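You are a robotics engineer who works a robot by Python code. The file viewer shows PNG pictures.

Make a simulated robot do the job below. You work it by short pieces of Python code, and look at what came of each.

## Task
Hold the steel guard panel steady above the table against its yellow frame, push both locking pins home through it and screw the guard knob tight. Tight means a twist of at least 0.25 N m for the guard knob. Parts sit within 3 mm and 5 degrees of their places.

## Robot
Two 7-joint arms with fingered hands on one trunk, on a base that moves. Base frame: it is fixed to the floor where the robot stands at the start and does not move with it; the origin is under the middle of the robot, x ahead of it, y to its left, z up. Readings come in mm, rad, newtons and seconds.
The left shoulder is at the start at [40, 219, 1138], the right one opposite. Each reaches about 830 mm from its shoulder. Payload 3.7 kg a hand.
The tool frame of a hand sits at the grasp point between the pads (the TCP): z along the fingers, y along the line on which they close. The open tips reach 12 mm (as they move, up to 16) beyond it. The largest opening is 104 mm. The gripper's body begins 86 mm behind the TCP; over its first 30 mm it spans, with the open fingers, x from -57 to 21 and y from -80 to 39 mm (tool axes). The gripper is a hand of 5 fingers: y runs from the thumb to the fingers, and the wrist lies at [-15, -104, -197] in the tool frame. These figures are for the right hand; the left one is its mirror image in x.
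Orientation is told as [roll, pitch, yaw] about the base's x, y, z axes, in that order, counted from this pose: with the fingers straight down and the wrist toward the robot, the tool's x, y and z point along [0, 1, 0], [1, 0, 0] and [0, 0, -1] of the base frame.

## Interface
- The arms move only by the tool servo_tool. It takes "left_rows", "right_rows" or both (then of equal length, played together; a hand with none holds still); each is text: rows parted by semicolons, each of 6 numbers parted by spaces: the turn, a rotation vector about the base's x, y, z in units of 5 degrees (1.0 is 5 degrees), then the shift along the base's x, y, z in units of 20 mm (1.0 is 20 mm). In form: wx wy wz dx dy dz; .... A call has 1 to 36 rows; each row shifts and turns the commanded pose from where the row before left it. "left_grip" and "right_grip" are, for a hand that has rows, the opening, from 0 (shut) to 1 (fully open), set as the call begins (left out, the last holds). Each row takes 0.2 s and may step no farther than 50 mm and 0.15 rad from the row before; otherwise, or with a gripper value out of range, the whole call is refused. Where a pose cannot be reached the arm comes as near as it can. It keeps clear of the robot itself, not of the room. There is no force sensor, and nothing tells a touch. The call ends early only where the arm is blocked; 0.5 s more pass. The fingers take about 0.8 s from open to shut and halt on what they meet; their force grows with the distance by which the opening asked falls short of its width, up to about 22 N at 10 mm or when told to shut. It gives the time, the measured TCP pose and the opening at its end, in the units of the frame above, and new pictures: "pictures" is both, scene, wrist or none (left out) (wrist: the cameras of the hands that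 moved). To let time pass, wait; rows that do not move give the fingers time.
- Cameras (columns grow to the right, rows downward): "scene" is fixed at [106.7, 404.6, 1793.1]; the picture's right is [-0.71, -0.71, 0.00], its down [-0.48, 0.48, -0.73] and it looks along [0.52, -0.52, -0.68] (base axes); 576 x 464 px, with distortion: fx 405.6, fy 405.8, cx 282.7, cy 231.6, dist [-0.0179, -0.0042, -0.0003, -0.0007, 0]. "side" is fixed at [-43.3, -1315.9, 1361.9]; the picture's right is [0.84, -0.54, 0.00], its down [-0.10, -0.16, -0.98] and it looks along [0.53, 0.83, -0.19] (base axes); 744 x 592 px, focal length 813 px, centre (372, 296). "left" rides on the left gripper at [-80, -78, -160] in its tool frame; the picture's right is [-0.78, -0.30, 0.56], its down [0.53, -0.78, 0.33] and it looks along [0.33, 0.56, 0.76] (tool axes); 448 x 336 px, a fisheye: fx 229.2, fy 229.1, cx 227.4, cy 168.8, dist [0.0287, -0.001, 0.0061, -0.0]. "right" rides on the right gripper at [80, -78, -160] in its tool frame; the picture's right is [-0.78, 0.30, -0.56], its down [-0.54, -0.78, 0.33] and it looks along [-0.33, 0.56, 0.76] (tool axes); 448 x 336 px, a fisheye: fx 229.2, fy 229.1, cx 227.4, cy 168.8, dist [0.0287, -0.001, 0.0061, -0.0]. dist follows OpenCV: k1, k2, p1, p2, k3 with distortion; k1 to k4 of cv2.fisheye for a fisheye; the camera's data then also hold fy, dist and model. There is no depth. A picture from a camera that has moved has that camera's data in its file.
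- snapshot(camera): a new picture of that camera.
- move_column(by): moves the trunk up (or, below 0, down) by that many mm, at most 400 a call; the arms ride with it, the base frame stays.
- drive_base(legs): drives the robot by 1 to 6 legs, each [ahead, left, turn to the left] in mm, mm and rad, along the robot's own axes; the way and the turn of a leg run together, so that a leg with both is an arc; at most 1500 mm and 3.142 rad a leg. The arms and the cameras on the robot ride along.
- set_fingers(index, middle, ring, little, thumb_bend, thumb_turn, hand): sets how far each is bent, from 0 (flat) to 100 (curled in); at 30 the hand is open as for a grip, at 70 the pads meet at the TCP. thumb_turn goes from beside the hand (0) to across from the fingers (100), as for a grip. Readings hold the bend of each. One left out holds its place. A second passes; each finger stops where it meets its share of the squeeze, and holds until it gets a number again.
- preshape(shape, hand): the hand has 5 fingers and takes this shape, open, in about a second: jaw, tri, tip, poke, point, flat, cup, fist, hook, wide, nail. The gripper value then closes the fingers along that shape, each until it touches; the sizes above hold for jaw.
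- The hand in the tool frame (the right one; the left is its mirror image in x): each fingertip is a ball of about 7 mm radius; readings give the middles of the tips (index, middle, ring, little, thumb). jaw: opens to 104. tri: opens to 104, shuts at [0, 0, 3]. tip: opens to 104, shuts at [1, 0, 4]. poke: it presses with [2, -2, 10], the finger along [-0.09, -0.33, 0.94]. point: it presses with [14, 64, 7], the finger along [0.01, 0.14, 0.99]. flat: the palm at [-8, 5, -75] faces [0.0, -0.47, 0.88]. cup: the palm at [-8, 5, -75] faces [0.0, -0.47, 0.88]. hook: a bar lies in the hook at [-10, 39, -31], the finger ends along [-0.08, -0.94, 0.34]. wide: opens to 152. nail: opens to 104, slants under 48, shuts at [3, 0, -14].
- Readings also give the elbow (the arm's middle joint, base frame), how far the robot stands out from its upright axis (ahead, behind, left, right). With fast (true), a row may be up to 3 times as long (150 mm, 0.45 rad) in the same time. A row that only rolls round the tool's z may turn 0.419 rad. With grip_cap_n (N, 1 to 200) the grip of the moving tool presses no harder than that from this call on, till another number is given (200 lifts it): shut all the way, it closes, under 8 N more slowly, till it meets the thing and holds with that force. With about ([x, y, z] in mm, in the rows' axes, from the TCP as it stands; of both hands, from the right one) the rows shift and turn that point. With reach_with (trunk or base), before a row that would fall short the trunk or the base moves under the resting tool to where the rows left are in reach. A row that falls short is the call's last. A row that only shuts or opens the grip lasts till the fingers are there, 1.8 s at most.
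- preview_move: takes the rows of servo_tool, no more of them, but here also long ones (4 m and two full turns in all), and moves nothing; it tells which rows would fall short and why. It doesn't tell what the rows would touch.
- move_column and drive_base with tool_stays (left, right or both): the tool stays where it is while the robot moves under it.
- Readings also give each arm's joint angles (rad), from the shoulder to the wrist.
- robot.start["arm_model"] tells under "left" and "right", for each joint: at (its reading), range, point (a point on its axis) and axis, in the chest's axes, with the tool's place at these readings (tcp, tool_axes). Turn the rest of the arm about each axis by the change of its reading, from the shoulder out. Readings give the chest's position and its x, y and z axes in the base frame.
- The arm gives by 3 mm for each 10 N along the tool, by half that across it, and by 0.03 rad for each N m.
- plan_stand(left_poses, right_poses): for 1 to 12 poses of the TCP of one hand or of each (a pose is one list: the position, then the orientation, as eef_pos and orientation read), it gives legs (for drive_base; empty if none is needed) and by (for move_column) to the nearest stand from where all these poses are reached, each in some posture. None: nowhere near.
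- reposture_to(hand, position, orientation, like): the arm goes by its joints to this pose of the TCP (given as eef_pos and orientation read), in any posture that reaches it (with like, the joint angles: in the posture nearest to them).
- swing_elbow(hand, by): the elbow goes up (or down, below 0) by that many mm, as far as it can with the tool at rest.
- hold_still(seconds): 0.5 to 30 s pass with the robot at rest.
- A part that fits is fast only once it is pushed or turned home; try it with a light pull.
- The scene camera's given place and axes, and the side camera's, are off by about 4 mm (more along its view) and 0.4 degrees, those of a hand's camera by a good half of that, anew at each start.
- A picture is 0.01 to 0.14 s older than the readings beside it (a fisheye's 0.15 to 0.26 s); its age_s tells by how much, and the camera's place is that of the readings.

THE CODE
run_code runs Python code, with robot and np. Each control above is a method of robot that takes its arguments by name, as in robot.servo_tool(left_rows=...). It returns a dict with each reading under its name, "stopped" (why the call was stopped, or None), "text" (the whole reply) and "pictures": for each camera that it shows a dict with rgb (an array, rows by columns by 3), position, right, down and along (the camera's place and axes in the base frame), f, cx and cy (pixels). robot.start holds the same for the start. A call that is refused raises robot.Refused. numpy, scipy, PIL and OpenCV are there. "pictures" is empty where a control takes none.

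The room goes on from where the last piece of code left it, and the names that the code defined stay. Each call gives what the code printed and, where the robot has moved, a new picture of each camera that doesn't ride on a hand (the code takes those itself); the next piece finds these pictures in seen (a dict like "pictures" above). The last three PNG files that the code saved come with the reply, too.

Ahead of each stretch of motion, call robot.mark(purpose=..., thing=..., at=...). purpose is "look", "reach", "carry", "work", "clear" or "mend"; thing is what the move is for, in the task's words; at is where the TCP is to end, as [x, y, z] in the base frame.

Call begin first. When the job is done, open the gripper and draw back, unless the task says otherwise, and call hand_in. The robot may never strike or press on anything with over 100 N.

Request:
begin()

```text
The code runs in /workdir/runs/start0.
clock: 0.0
left_eef_pos: [293.9, 17.8, 1360.6]
left_orientation: [0.002, -0.001, 0.0]
left_opening: 103.5
left_shape: jaw
left_bend: [30.0, 30.0, 30.0, 30.0, 30.0, 97.0]
left_fingertips: [[-6.0, 58.3, 3.0], [11.0, 59.3, 4.0], [27.7, 60.4, 0.3], [43.3, 57.5, -18.6], [0.0, -58.7, 2.0]]
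left_joint angles: [2.615, 0.274, -1.304, 1.454, 1.937, -1.967, 1.309]
left_elbow: [191.8, 284.2, 1407.8]
right_eef_pos: [326.7, -367.8, 1355.2]
right_orientation: [0.001, 0.001, 0.0]
right_opening: 103.5
right_shape: jaw
right_bend: [30.0, 30.0, 30.0, 30.0, 30.0, 97.0]
right_fingertips: [[5.8, 57.5, 2.8], [-10.8, 59.1, 4.2], [-27.8, 59.3, -0.7], [-42.7, 56.9, -19.6], [-0.4, -59.5, 2.6]]
right_joint angles: [0.211, 2.327, 0.536, 1.459, -0.901, 1.614, -2.873]
right_elbow: [11.5, -446.8, 1363.5]
trunk travel left (down, up): [-375.0, 96.0]
robot x, y, heading: [2.7, -0.8, 0.004]
stands out: [403.0, 360.0, 355.0, 520.0]
chest position: [-0.1, -1.2, 1137.7]
chest axes: [[1.0, 0.0, -0.0001], [0.0, 1.0, 0.0014], [0.0001, -0.0014, 1.0]]
at 0 s; pictures: scene, side
```

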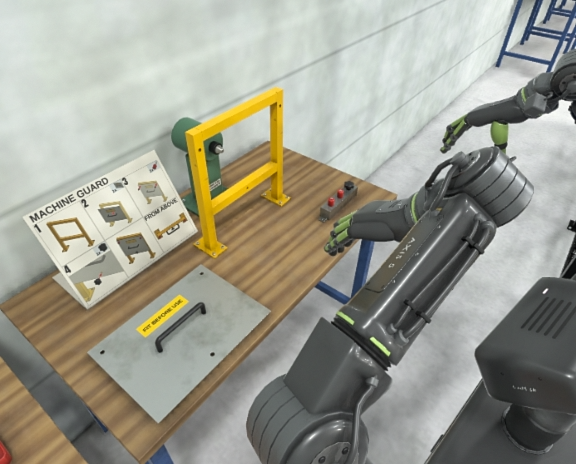

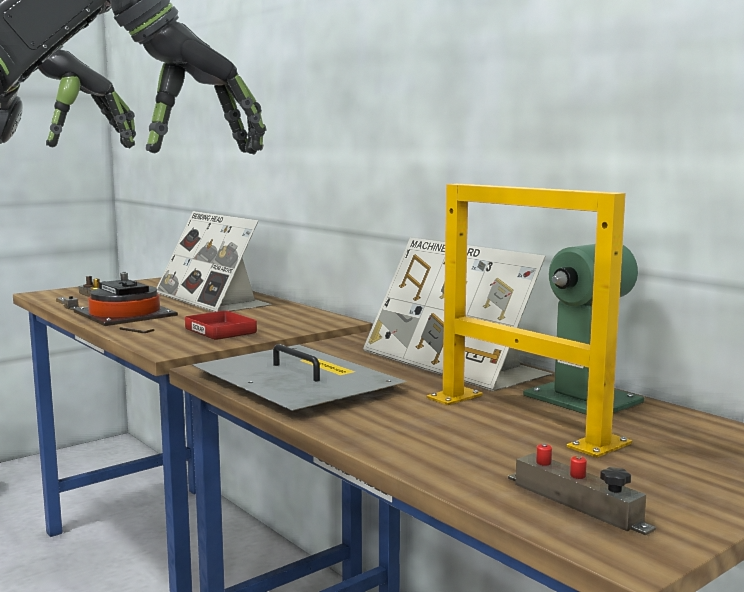

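```python
import numpy as np, cv2, os
from PIL import Image
print(robot.start.keys())
for k,v in robot.start['pictures'].items():
    print(k,{a:b for a,b in v.items() if a!='rgb'})
print(robot.start['arm_model'])
print(os.listdir('.'))
def crop(pic,box,s,name):
    im=Image.fromarray(pic['rgb'] if isinstance(pic,dict) else pic).crop(box)
    im=im.resize((int(im.width*s),int(im.height*s)),Image.BICUBIC); im.save(name)
P0=robot.start['pictures']
crop(P0['scene'],(10,140,210,320),5,'a.png')
crop(P0['side'],(350,170,670,470),3.5,'b.png')
L=robot.snapshot(camera='left'); R=robot.snapshot(camera='right')
print(L.keys())
print({a:b for a,b in L['pictures']['left'].items() if a!='rgb'})
Image.fromarray(np.hstack([L['pictures']['left']['rgb'],R['pictures']['right']['rgb']])).resize((1792,672),Image.BICUBIC).save('c.png')
```

```text
dict_keys(['stopped', 'text', 'clock', 'left_eef_pos', 'left_orientation', 'left_opening', 'left_shape', 'left_bend', 'left_fingertips', 'left_joint angles', 'left_elbow', 'right_eef_pos', 'right_orientation', 'right_opening', 'right_shape', 'right_bend', 'right_fingertips', 'right_joint angles', 'right_elbow', 'trunk travel left (down, up)', 'robot x, y, heading', 'stands out', 'chest position', 'chest axes', 'pictures', 'arm_model'])
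scene {'position': array([ 106.7,  404.6, 1793.1]), 'right': array([-0.7061, -0.7081,  0.    ]), 'down': array([-0.4824,  0.481 , -0.7321]), 'along': array([ 0.5184, -0.5169, -0.6812]), 'f': 405.6, 'cx': 282.7, 'cy': 231.6, 'fy': 405.8, 'dist': array([-0.0179, -0.0042, -0.0003, -0.0007,  0.    ]), 'model': 'radial', 'age_s': 0.041}
right {'position': array([ 248.4, -286.4, 1515.2]), 'right': array([ 0.2971, -0.7765,  0.5556]), 'down': array([-0.7771, -0.5348, -0.3319]), 'along': array([ 0.5549, -0.3332, -0.7623]), 'f': 229.2, 'cx': 227.4, 'cy': 168.8, 'fy': 229.1, 'dist': array([ 0.0287, -0.001 ,  0.0061, -0.    ]), 'model': 'fisheye', 'age_s': 0.191}
left {'position': array([ 217.1,  -64.7, 1518.4]), 'right': array([-0.2971, -0.7746, -0.5583]), 'down': array([-0.7772,  0.5358, -0.3299]), 'along': array([ 0.5547,  0.336 , -0.7613]), 'f': 229.2, 'cx': 227.4, 'cy': 168.8, 'fy': 229.1, 'dist': array([ 0.0287, -0.001 ,  0.0061, -0.    ]), 'model': 'fisheye', 'age_s': 0.222}
side {'position': array([  -43.3, -1315.9,  1361.9]), 'right': array([ 0.8405, -0.5418,  0.    ]), 'down': array([-0.1028, -0.1595, -0.9818]), 'along': array([ 0.5319,  0.8253, -0.1898]), 'f': 813.3, 'cx': 372.0, 'cy': 296.0, 'age_s': 0.035}
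{'left': {'at': [2.61485, 0.27314, -1.30324, 1.45403, 1.93766, -1.96646, 1.3083], 'range': [[-1.15192, 2.96706], [-0.40143, 2.56563], [-2.56563, 2.56563], [0.03491, 2.51327], [-2.86234, 2.86234], [-2.00713, 2.00713], [-3.00197, 3.00197]], 'point': [[39.9, 152.2, 0.4], [39.9, 220.8, 0.3], [85.9, 246.5, 79.5], [191.4, 288.1, 271.4], [197.5, 212.3, 329.6], [189.4, 35.0, 419.9], [222.5, 34.9, 376.0]], 'axis': [[0.0, -1.0, 0.0014], [-0.8645, 0.0007, 0.5026], [-0.484, -0.271, -0.8321], [0.8696, -0.2552, -0.4227], [0.0407, 0.8903, -0.4536], [-0.7712, -0.2607, -0.5807], [-0.6019, 0.0016, 0.7986]], 'slides': [False, False, False, False, False, False, False], 'tcp': [293.8, 19.6, 222.7], 'tool_axes': [[0.0, 1.0, -0.002], [1.0, 0.0, 0.0001], [0.0001, -0.002, -1.0]]}, 'right': {'at': [0.21136, 2.32635, 0.53512, 1.45892, -0.89972, 1.61513, -2.87229], 'range': [[-1.15192, 2.96706], [-0.40143, 2.56563], [-2.56563, 2.56563], [0.03491, 2.51327], [-2.86234, 2.86234], [-2.00713, 2.00713], [-3.00197, 3.00197]], 'point': [[39.9, -149.0, 0.8], [39.9, -217.5, 0.9], [26.2, -286.7, 64.8], [9.5, -441.1, 224.8], [74.5, -431.3, 294.5], [222.3, -378.1, 416.8], [255.4, -378.2, 372.9]], 'axis': [[0.0, -1.0, 0.0014], [-0.9777, -0.0003, -0.2099], [-0.1439, -0.7269, 0.6715], [-0.63, 0.5906, 0.5043], [0.7423, 0.267, 0.6145], [-0.2129, 0.9636, -0.1615], [0.6017, -0.0009, -0.7987]], 'slides': [False, False, False, False, False, False, False], 'tcp': [326.7, -363.4, 219.5], 'tool_axes': [[-0.0005, 1.0, -0.0015], [1.0, 0.0005, -0.0001], [-0.0001, -0.0015, -1.0]]}}
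['now.json', '.link', '.new', '.mark', '.shown', 'printed.txt', 'pics']
dict_keys(['stopped', 'text', 'taken', 'pictures'])
{'position': array([ 217.1,  -64.7, 1518.4]), 'right': array([-0.2971, -0.7746, -0.5583]), 'down': array([-0.7772,  0.5358, -0.3299]), 'along': array([ 0.5547,  0.336 , -0.7613]), 'f': 229.2, 'cx': 227.4, 'cy': 168.8, 'fy': 229.1, 'dist': array([ 0.0287, -0.001 ,  0.0061, -0.    ]), 'model': 'fisheye', 'age_s': 0.222}
at 0 s; pictures: a.png, b.png, c.png
```

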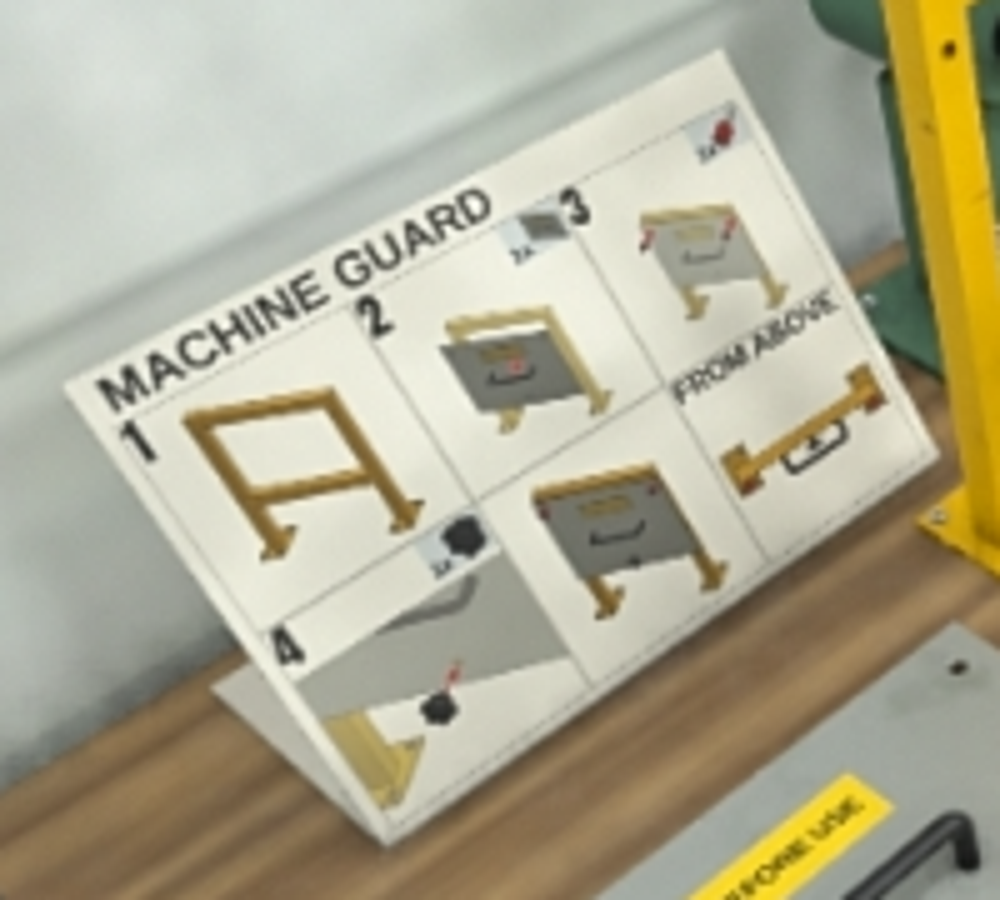

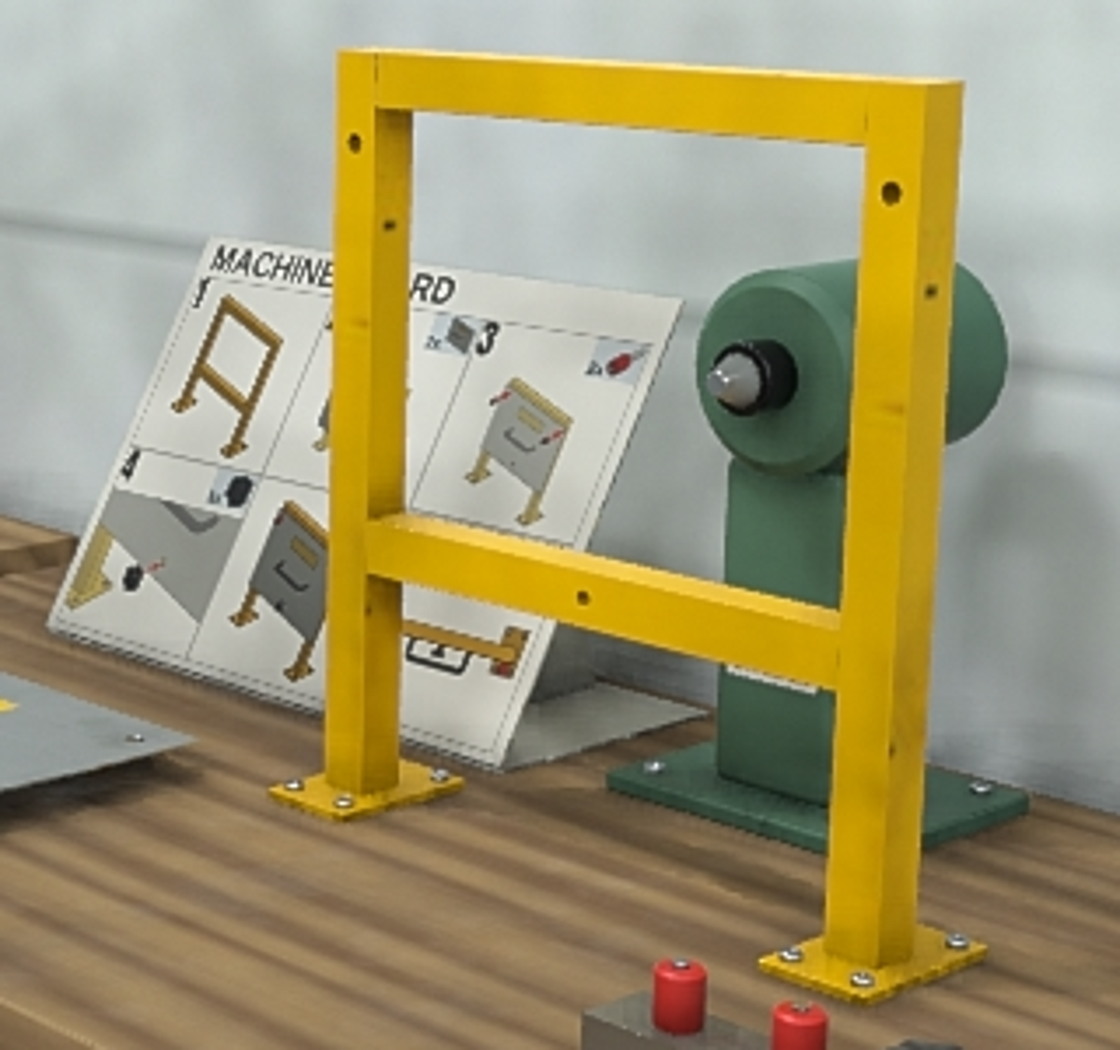

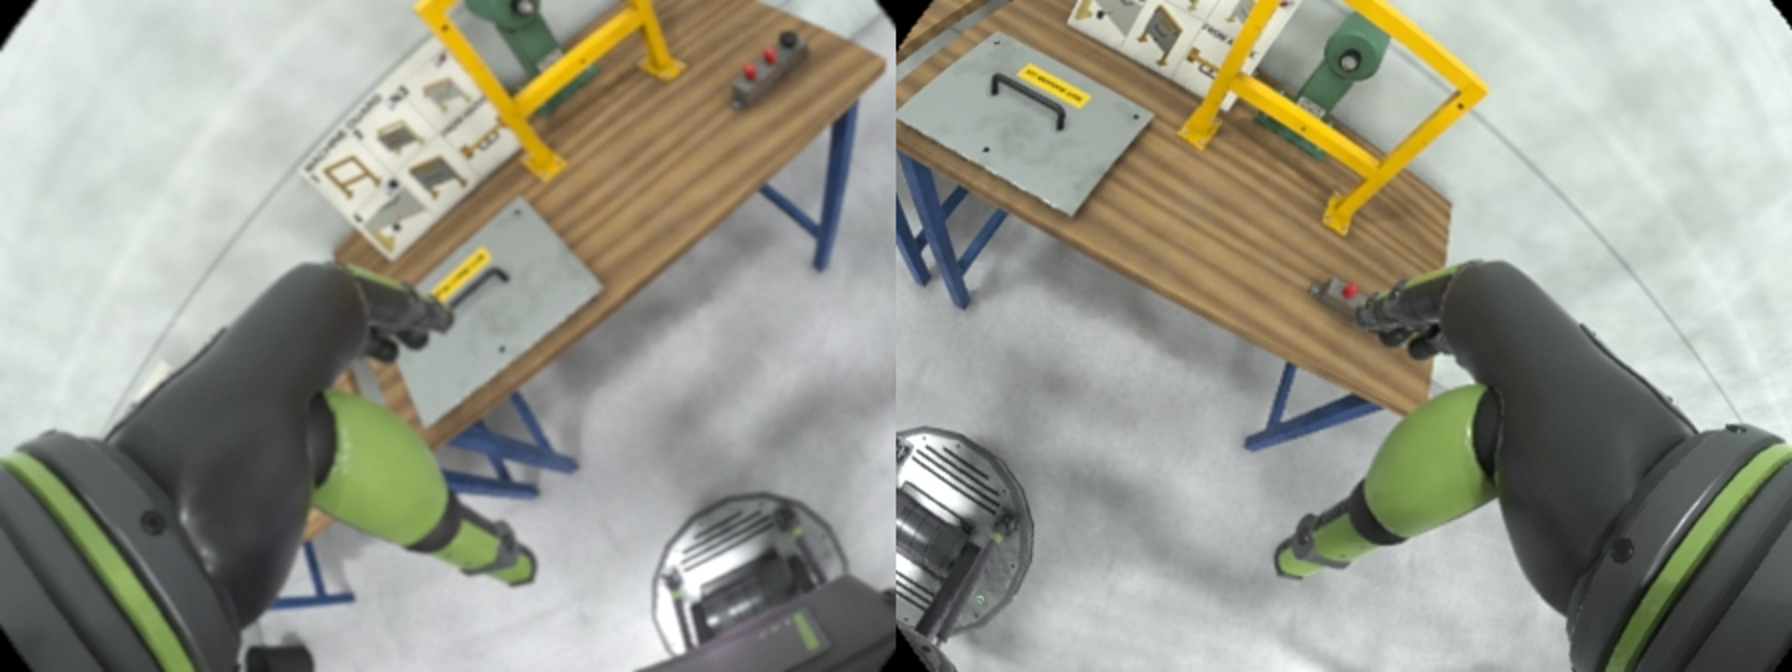

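```python
from PIL import ImageDraw
from scipy.spatial.transform import Rotation as Rot
from scipy.optimize import least_squares
def camR(c): 
    M=np.array([c['right'],c['down'],c['along']],float)
    u,s,vt=np.linalg.svd(M); return u@vt
def proj(c,P):
    P=np.atleast_2d(np.array(P,float)); q=(P-c['position'])@camR(c).T
    fx=c['f']; fy=c.get('fy',fx); m=c.get('model')
    if m=='fisheye':
        r=np.hypot(q[:,0],q[:,1]); th=np.arctan2(r,q[:,2]); k=c['dist']
        td=th*(1+k[0]*th**2+k[1]*th**4+k[2]*th**6+k[3]*th**8)
        x=q[:,0]/np.maximum(r,1e-9)*td; y=q[:,1]/np.maximum(r,1e-9)*td
    else:
        x=q[:,0]/q[:,2]; y=q[:,1]/q[:,2]
        if m=='radial':
            k1,k2,p1,p2,k3=c['dist']; r2=x*x+y*y; g=1+k1*r2+k2*r2**2+k3*r2**3
            x,y=x*g+2*p1*x*y+p2*(r2+2*x*x), y*g+p1*(r2+2*y*y)+2*p2*x*y
    return np.stack([c['cx']+fx*x,c['cy']+fy*y],1)
def ray(c,uv):
    fx=c['f']; fy=c.get('fy',fx); m=c.get('model')
    x=(uv[0]-c['cx'])/fx; y=(uv[1]-c['cy'])/fy
    if m=='fisheye':
        td=np.hypot(x,y); th=td; k=c['dist']
        for _ in range(30): th=td/(1+k[0]*th**2+k[1]*th**4+k[2]*th**6+k[3]*th**8)
        d=np.array([x/td*np.sin(th),y/td*np.sin(th),np.cos(th)])
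    else:
        if m=='radial':
            k1,k2,p1,p2,k3=c['dist']; x0,y0=x,y
            for _ in range(30):
                r2=x*x+y*y; g=1+k1*r2+k2*r2**2+k3*r2**3
                x,y=(x0-2*p1*x*y-p2*(r2+2*x*x))/g,(y0-p1*(r2+2*y*y)-2*p2*x*y)/g
        d=np.array([x,y,1.])
    d=camR(c).T@d; return d/np.linalg.norm(d)
def tri(obs):
    A=np.zeros((3,3)); b=np.zeros(3)
    for c,uv in obs:
        d=ray(c,uv); M=np.eye(3)-np.outer(d,d); A+=M; b+=M@c['position']
    X=np.linalg.solve(A,b)
    return X,[np.round(proj(c,X)[0]-uv,1) for c,uv in obs]
def onplane(c,uv,n,p):
    d=ray(c,uv); n=np.array(n,float); t=(np.array(p)-c['position'])@n/(d@n); return c['position']+t*d
def zoom(pic,box,s,name=None,pts=None,step=10,gamma=1.0):
    rgb=pic['rgb'] if isinstance(pic,dict) else pic
    if gamma!=1: rgb=(255*(rgb/255.)**gamma).astype(np.uint8)
    box=[int(b) for b in box]
    im=Image.fromarray(rgb).crop(box); im=im.resize((int(im.width*s),int(im.height*s)),Image.BICUBIC)
    d=ImageDraw.Draw(im)
    for u in range((box[0]//step+1)*step,box[2],step):
        x=(u-box[0]+.5)*s; d.line([x,0,x,8],fill=(255,0,255)); d.text((x-8,9),str(u),fill=(255,0,255))
    for v in range((box[1]//step+1)*step,box[3],step):
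        y=(v-box[1]+.5)*s; d.line([0,y,8,y],fill=(255,0,255)); d.text((10,y-5),str(v),fill=(255,0,255))
    if pts is not None:
        for u,v in pts:
            x=(u-box[0]+.5)*s; y=(v-box[1]+.5)*s
            d.line([x-4,y,x+4,y],fill=(0,255,255)); d.line([x,y-4,x,y+4],fill=(0,255,255))
    if name: im.save(name)
    return im
s1=robot.snapshot(camera='side')['pictures']['side']; s2=robot.snapshot(camera='side')['pictures']['side']
print(np.abs(s1['rgb'].astype(int)-s2['rgb']).mean(), np.abs(s1['rgb'].astype(int)-P0['side']['rgb']).mean())
zoom(P0['side'],(500,430,670,545),7,'a.png')
zoom(P0['side'],(185,325,415,425),6,'b.png')
zoom(P0['scene'],(80,255,280,430),6,'c.png')
```

```text
0.8102749927346702 1.1728172224643998
at 0 s; pictures: a.png, b.png, c.png
```

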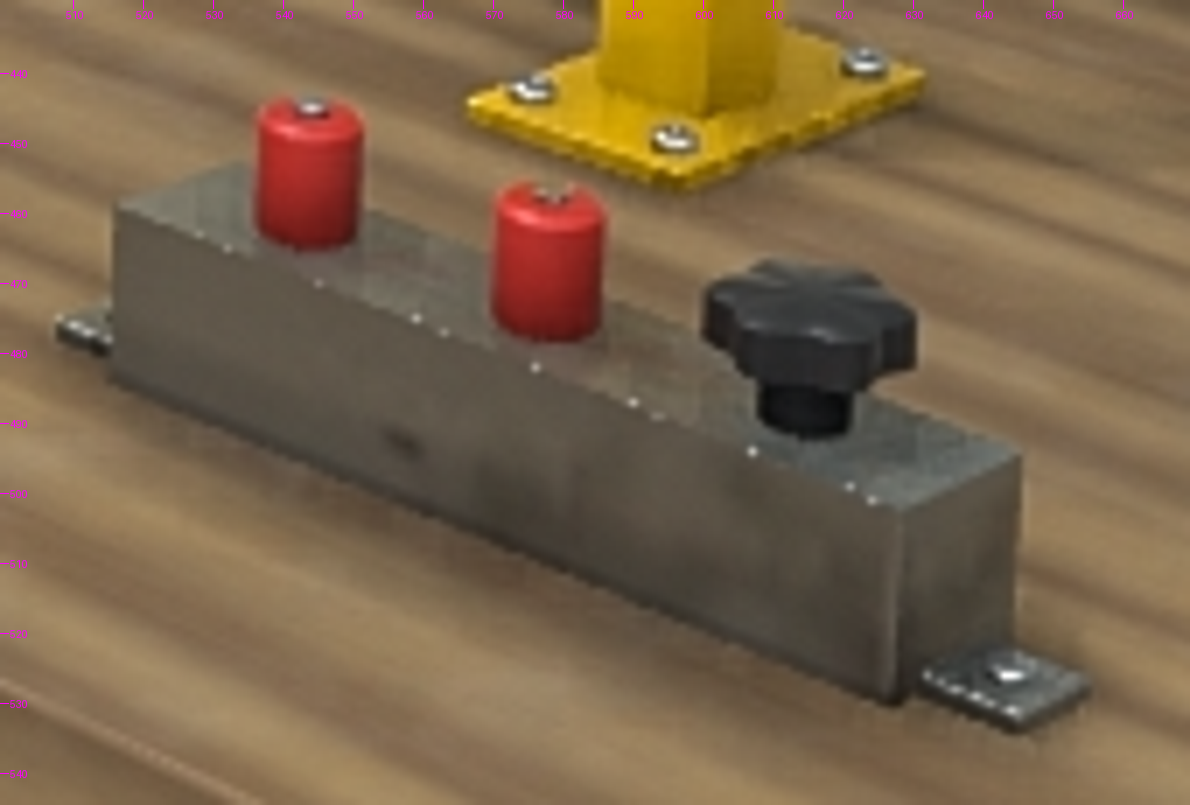

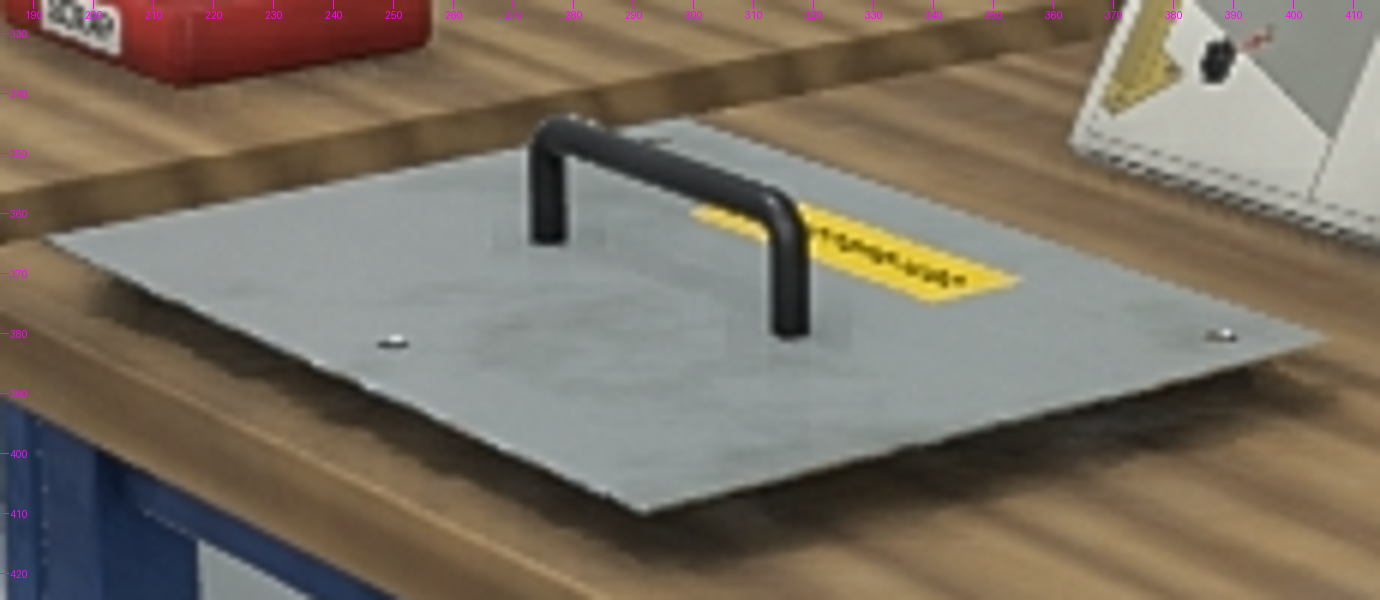

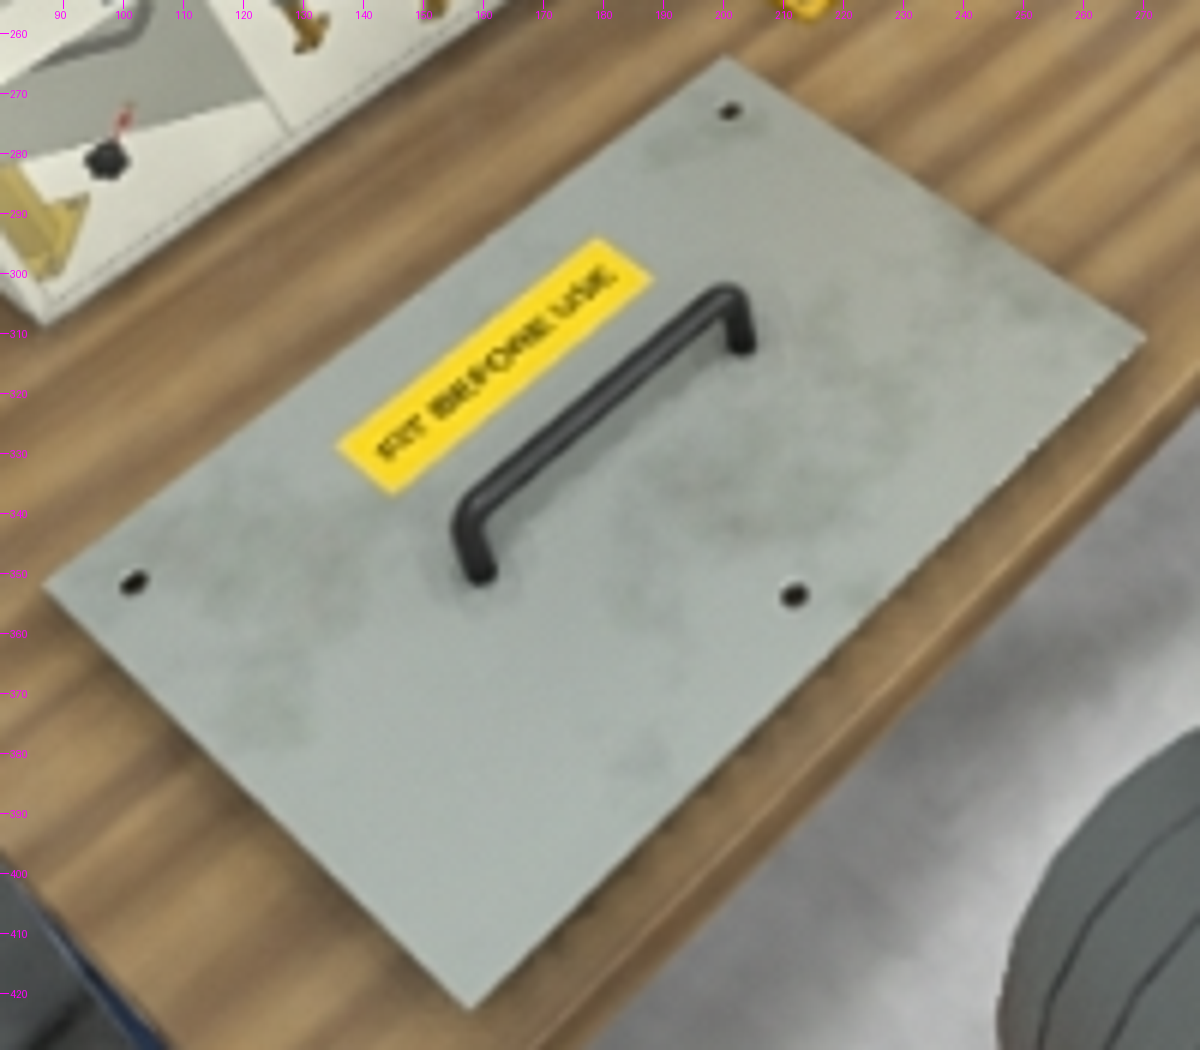

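```python
def snap(cam,n=4):
    ps=[robot.snapshot(camera=cam)['pictures'][cam] for _ in range(n)]
    c=dict(ps[-1]); c['rgb']=np.round(np.mean([p['rgb'].astype(float) for p in ps],0)).astype(np.uint8); return c
C0={k:snap(k,6) for k in ['scene','side','left','right']}
zoom(C0['scene'],(170,75,370,270),6,'a.png')
zoom(C0['side'],(415,175,645,465),4.5,'b.png')
zoom(C0['left'],(180,0,420,200),6,'c.png')
```

```text
at 0 s; pictures: a.png, b.png, c.png
```

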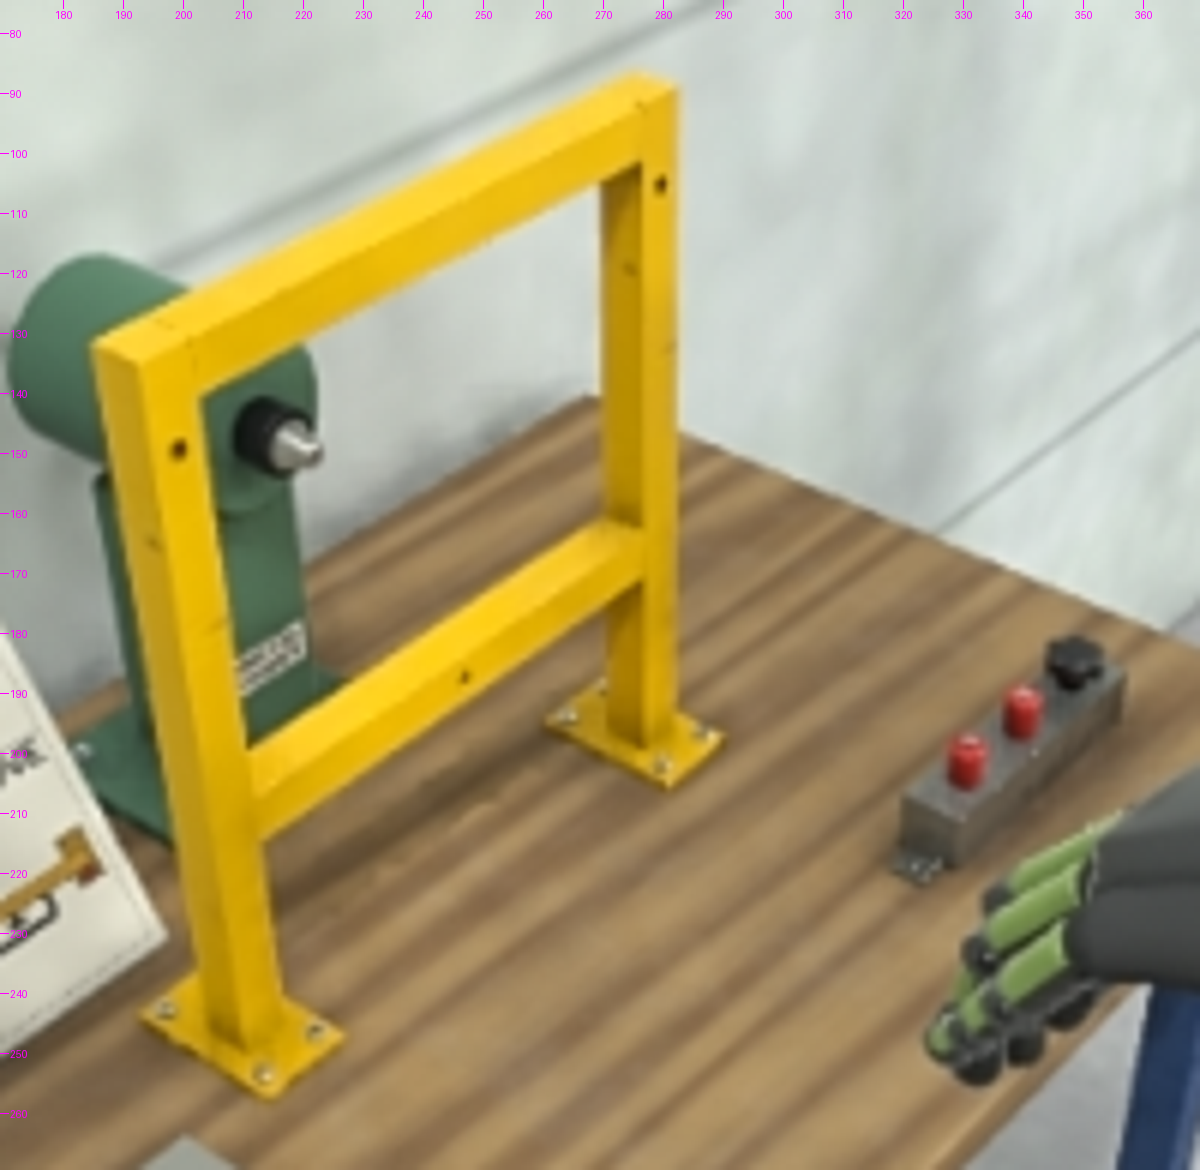

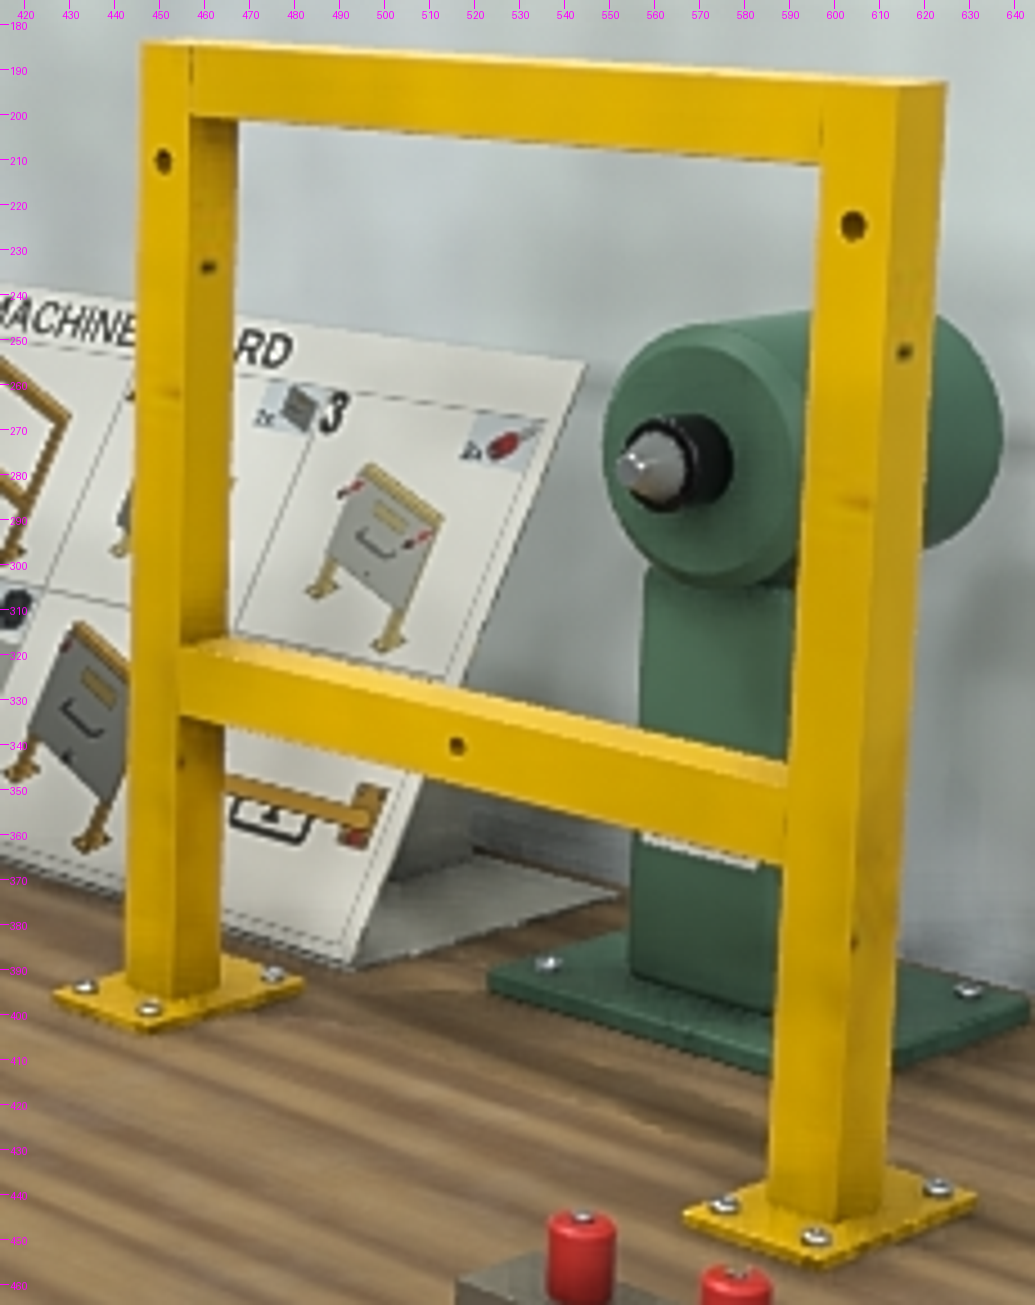

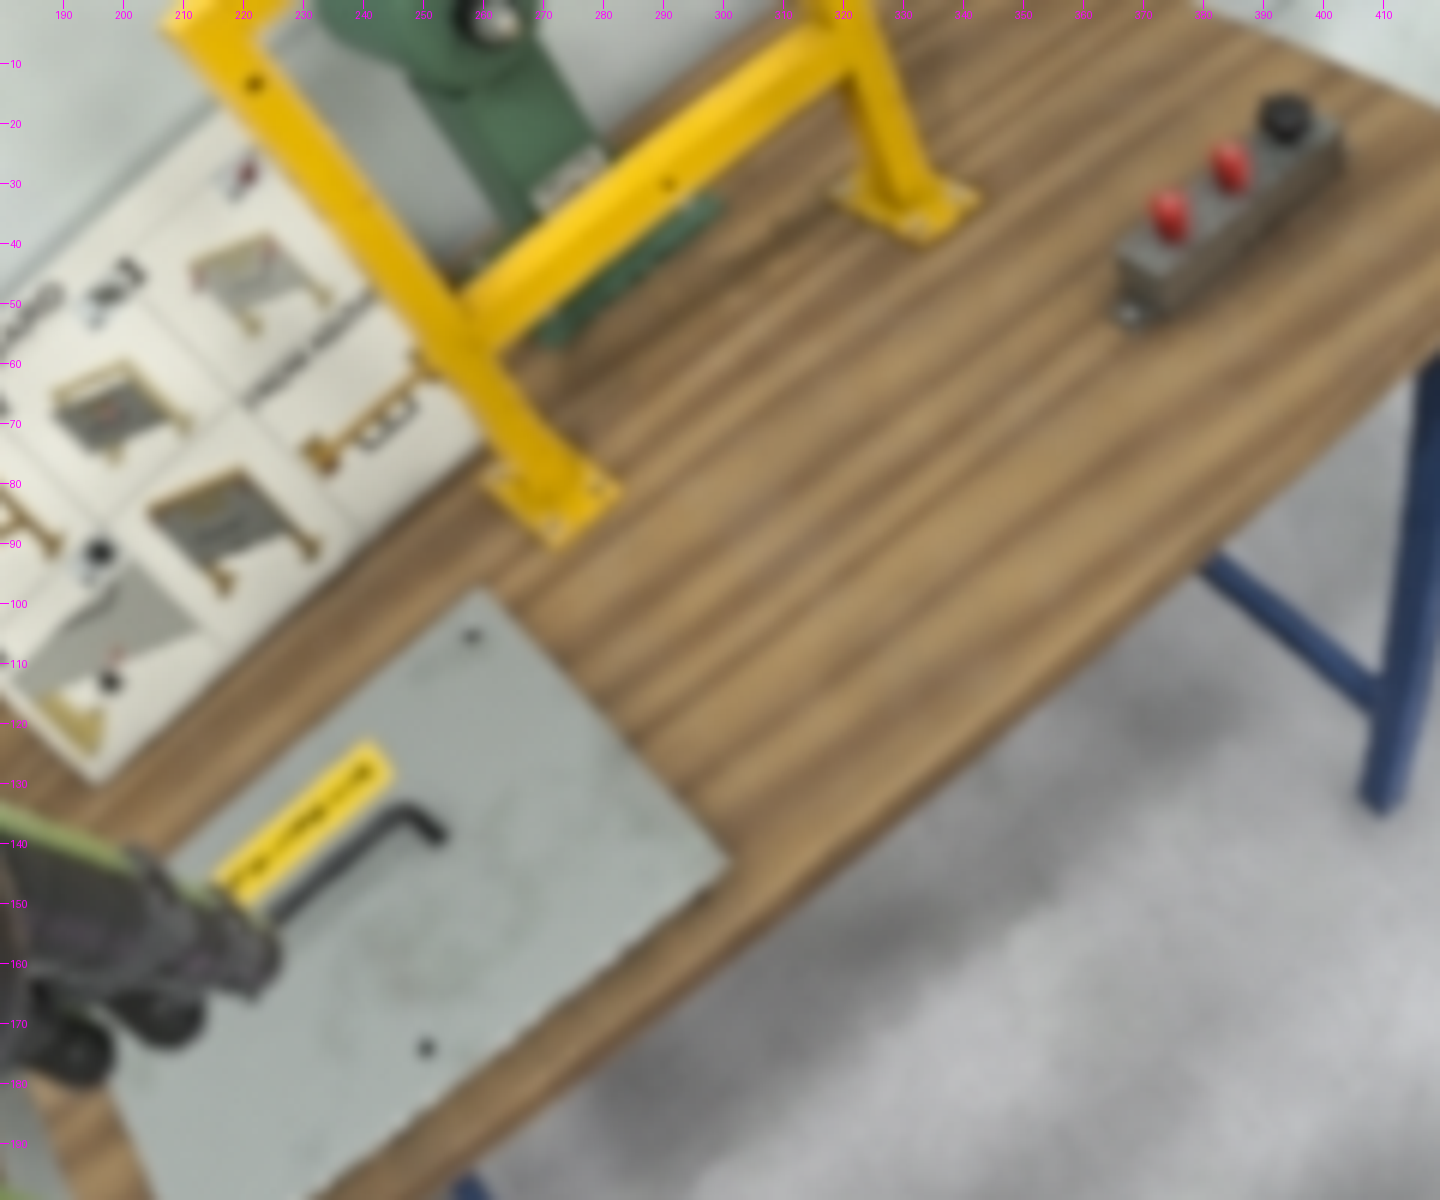

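```python
zoom(C0['right'],(0,0,160,120),8,'a.png')
zoom(C0['right'],(130,0,310,180),7,'b.png')
zoom(C0['scene'],(310,170,370,230),16,'c.png',step=5)
```

```text
at 0 s; pictures: a.png, b.png, c.png
```

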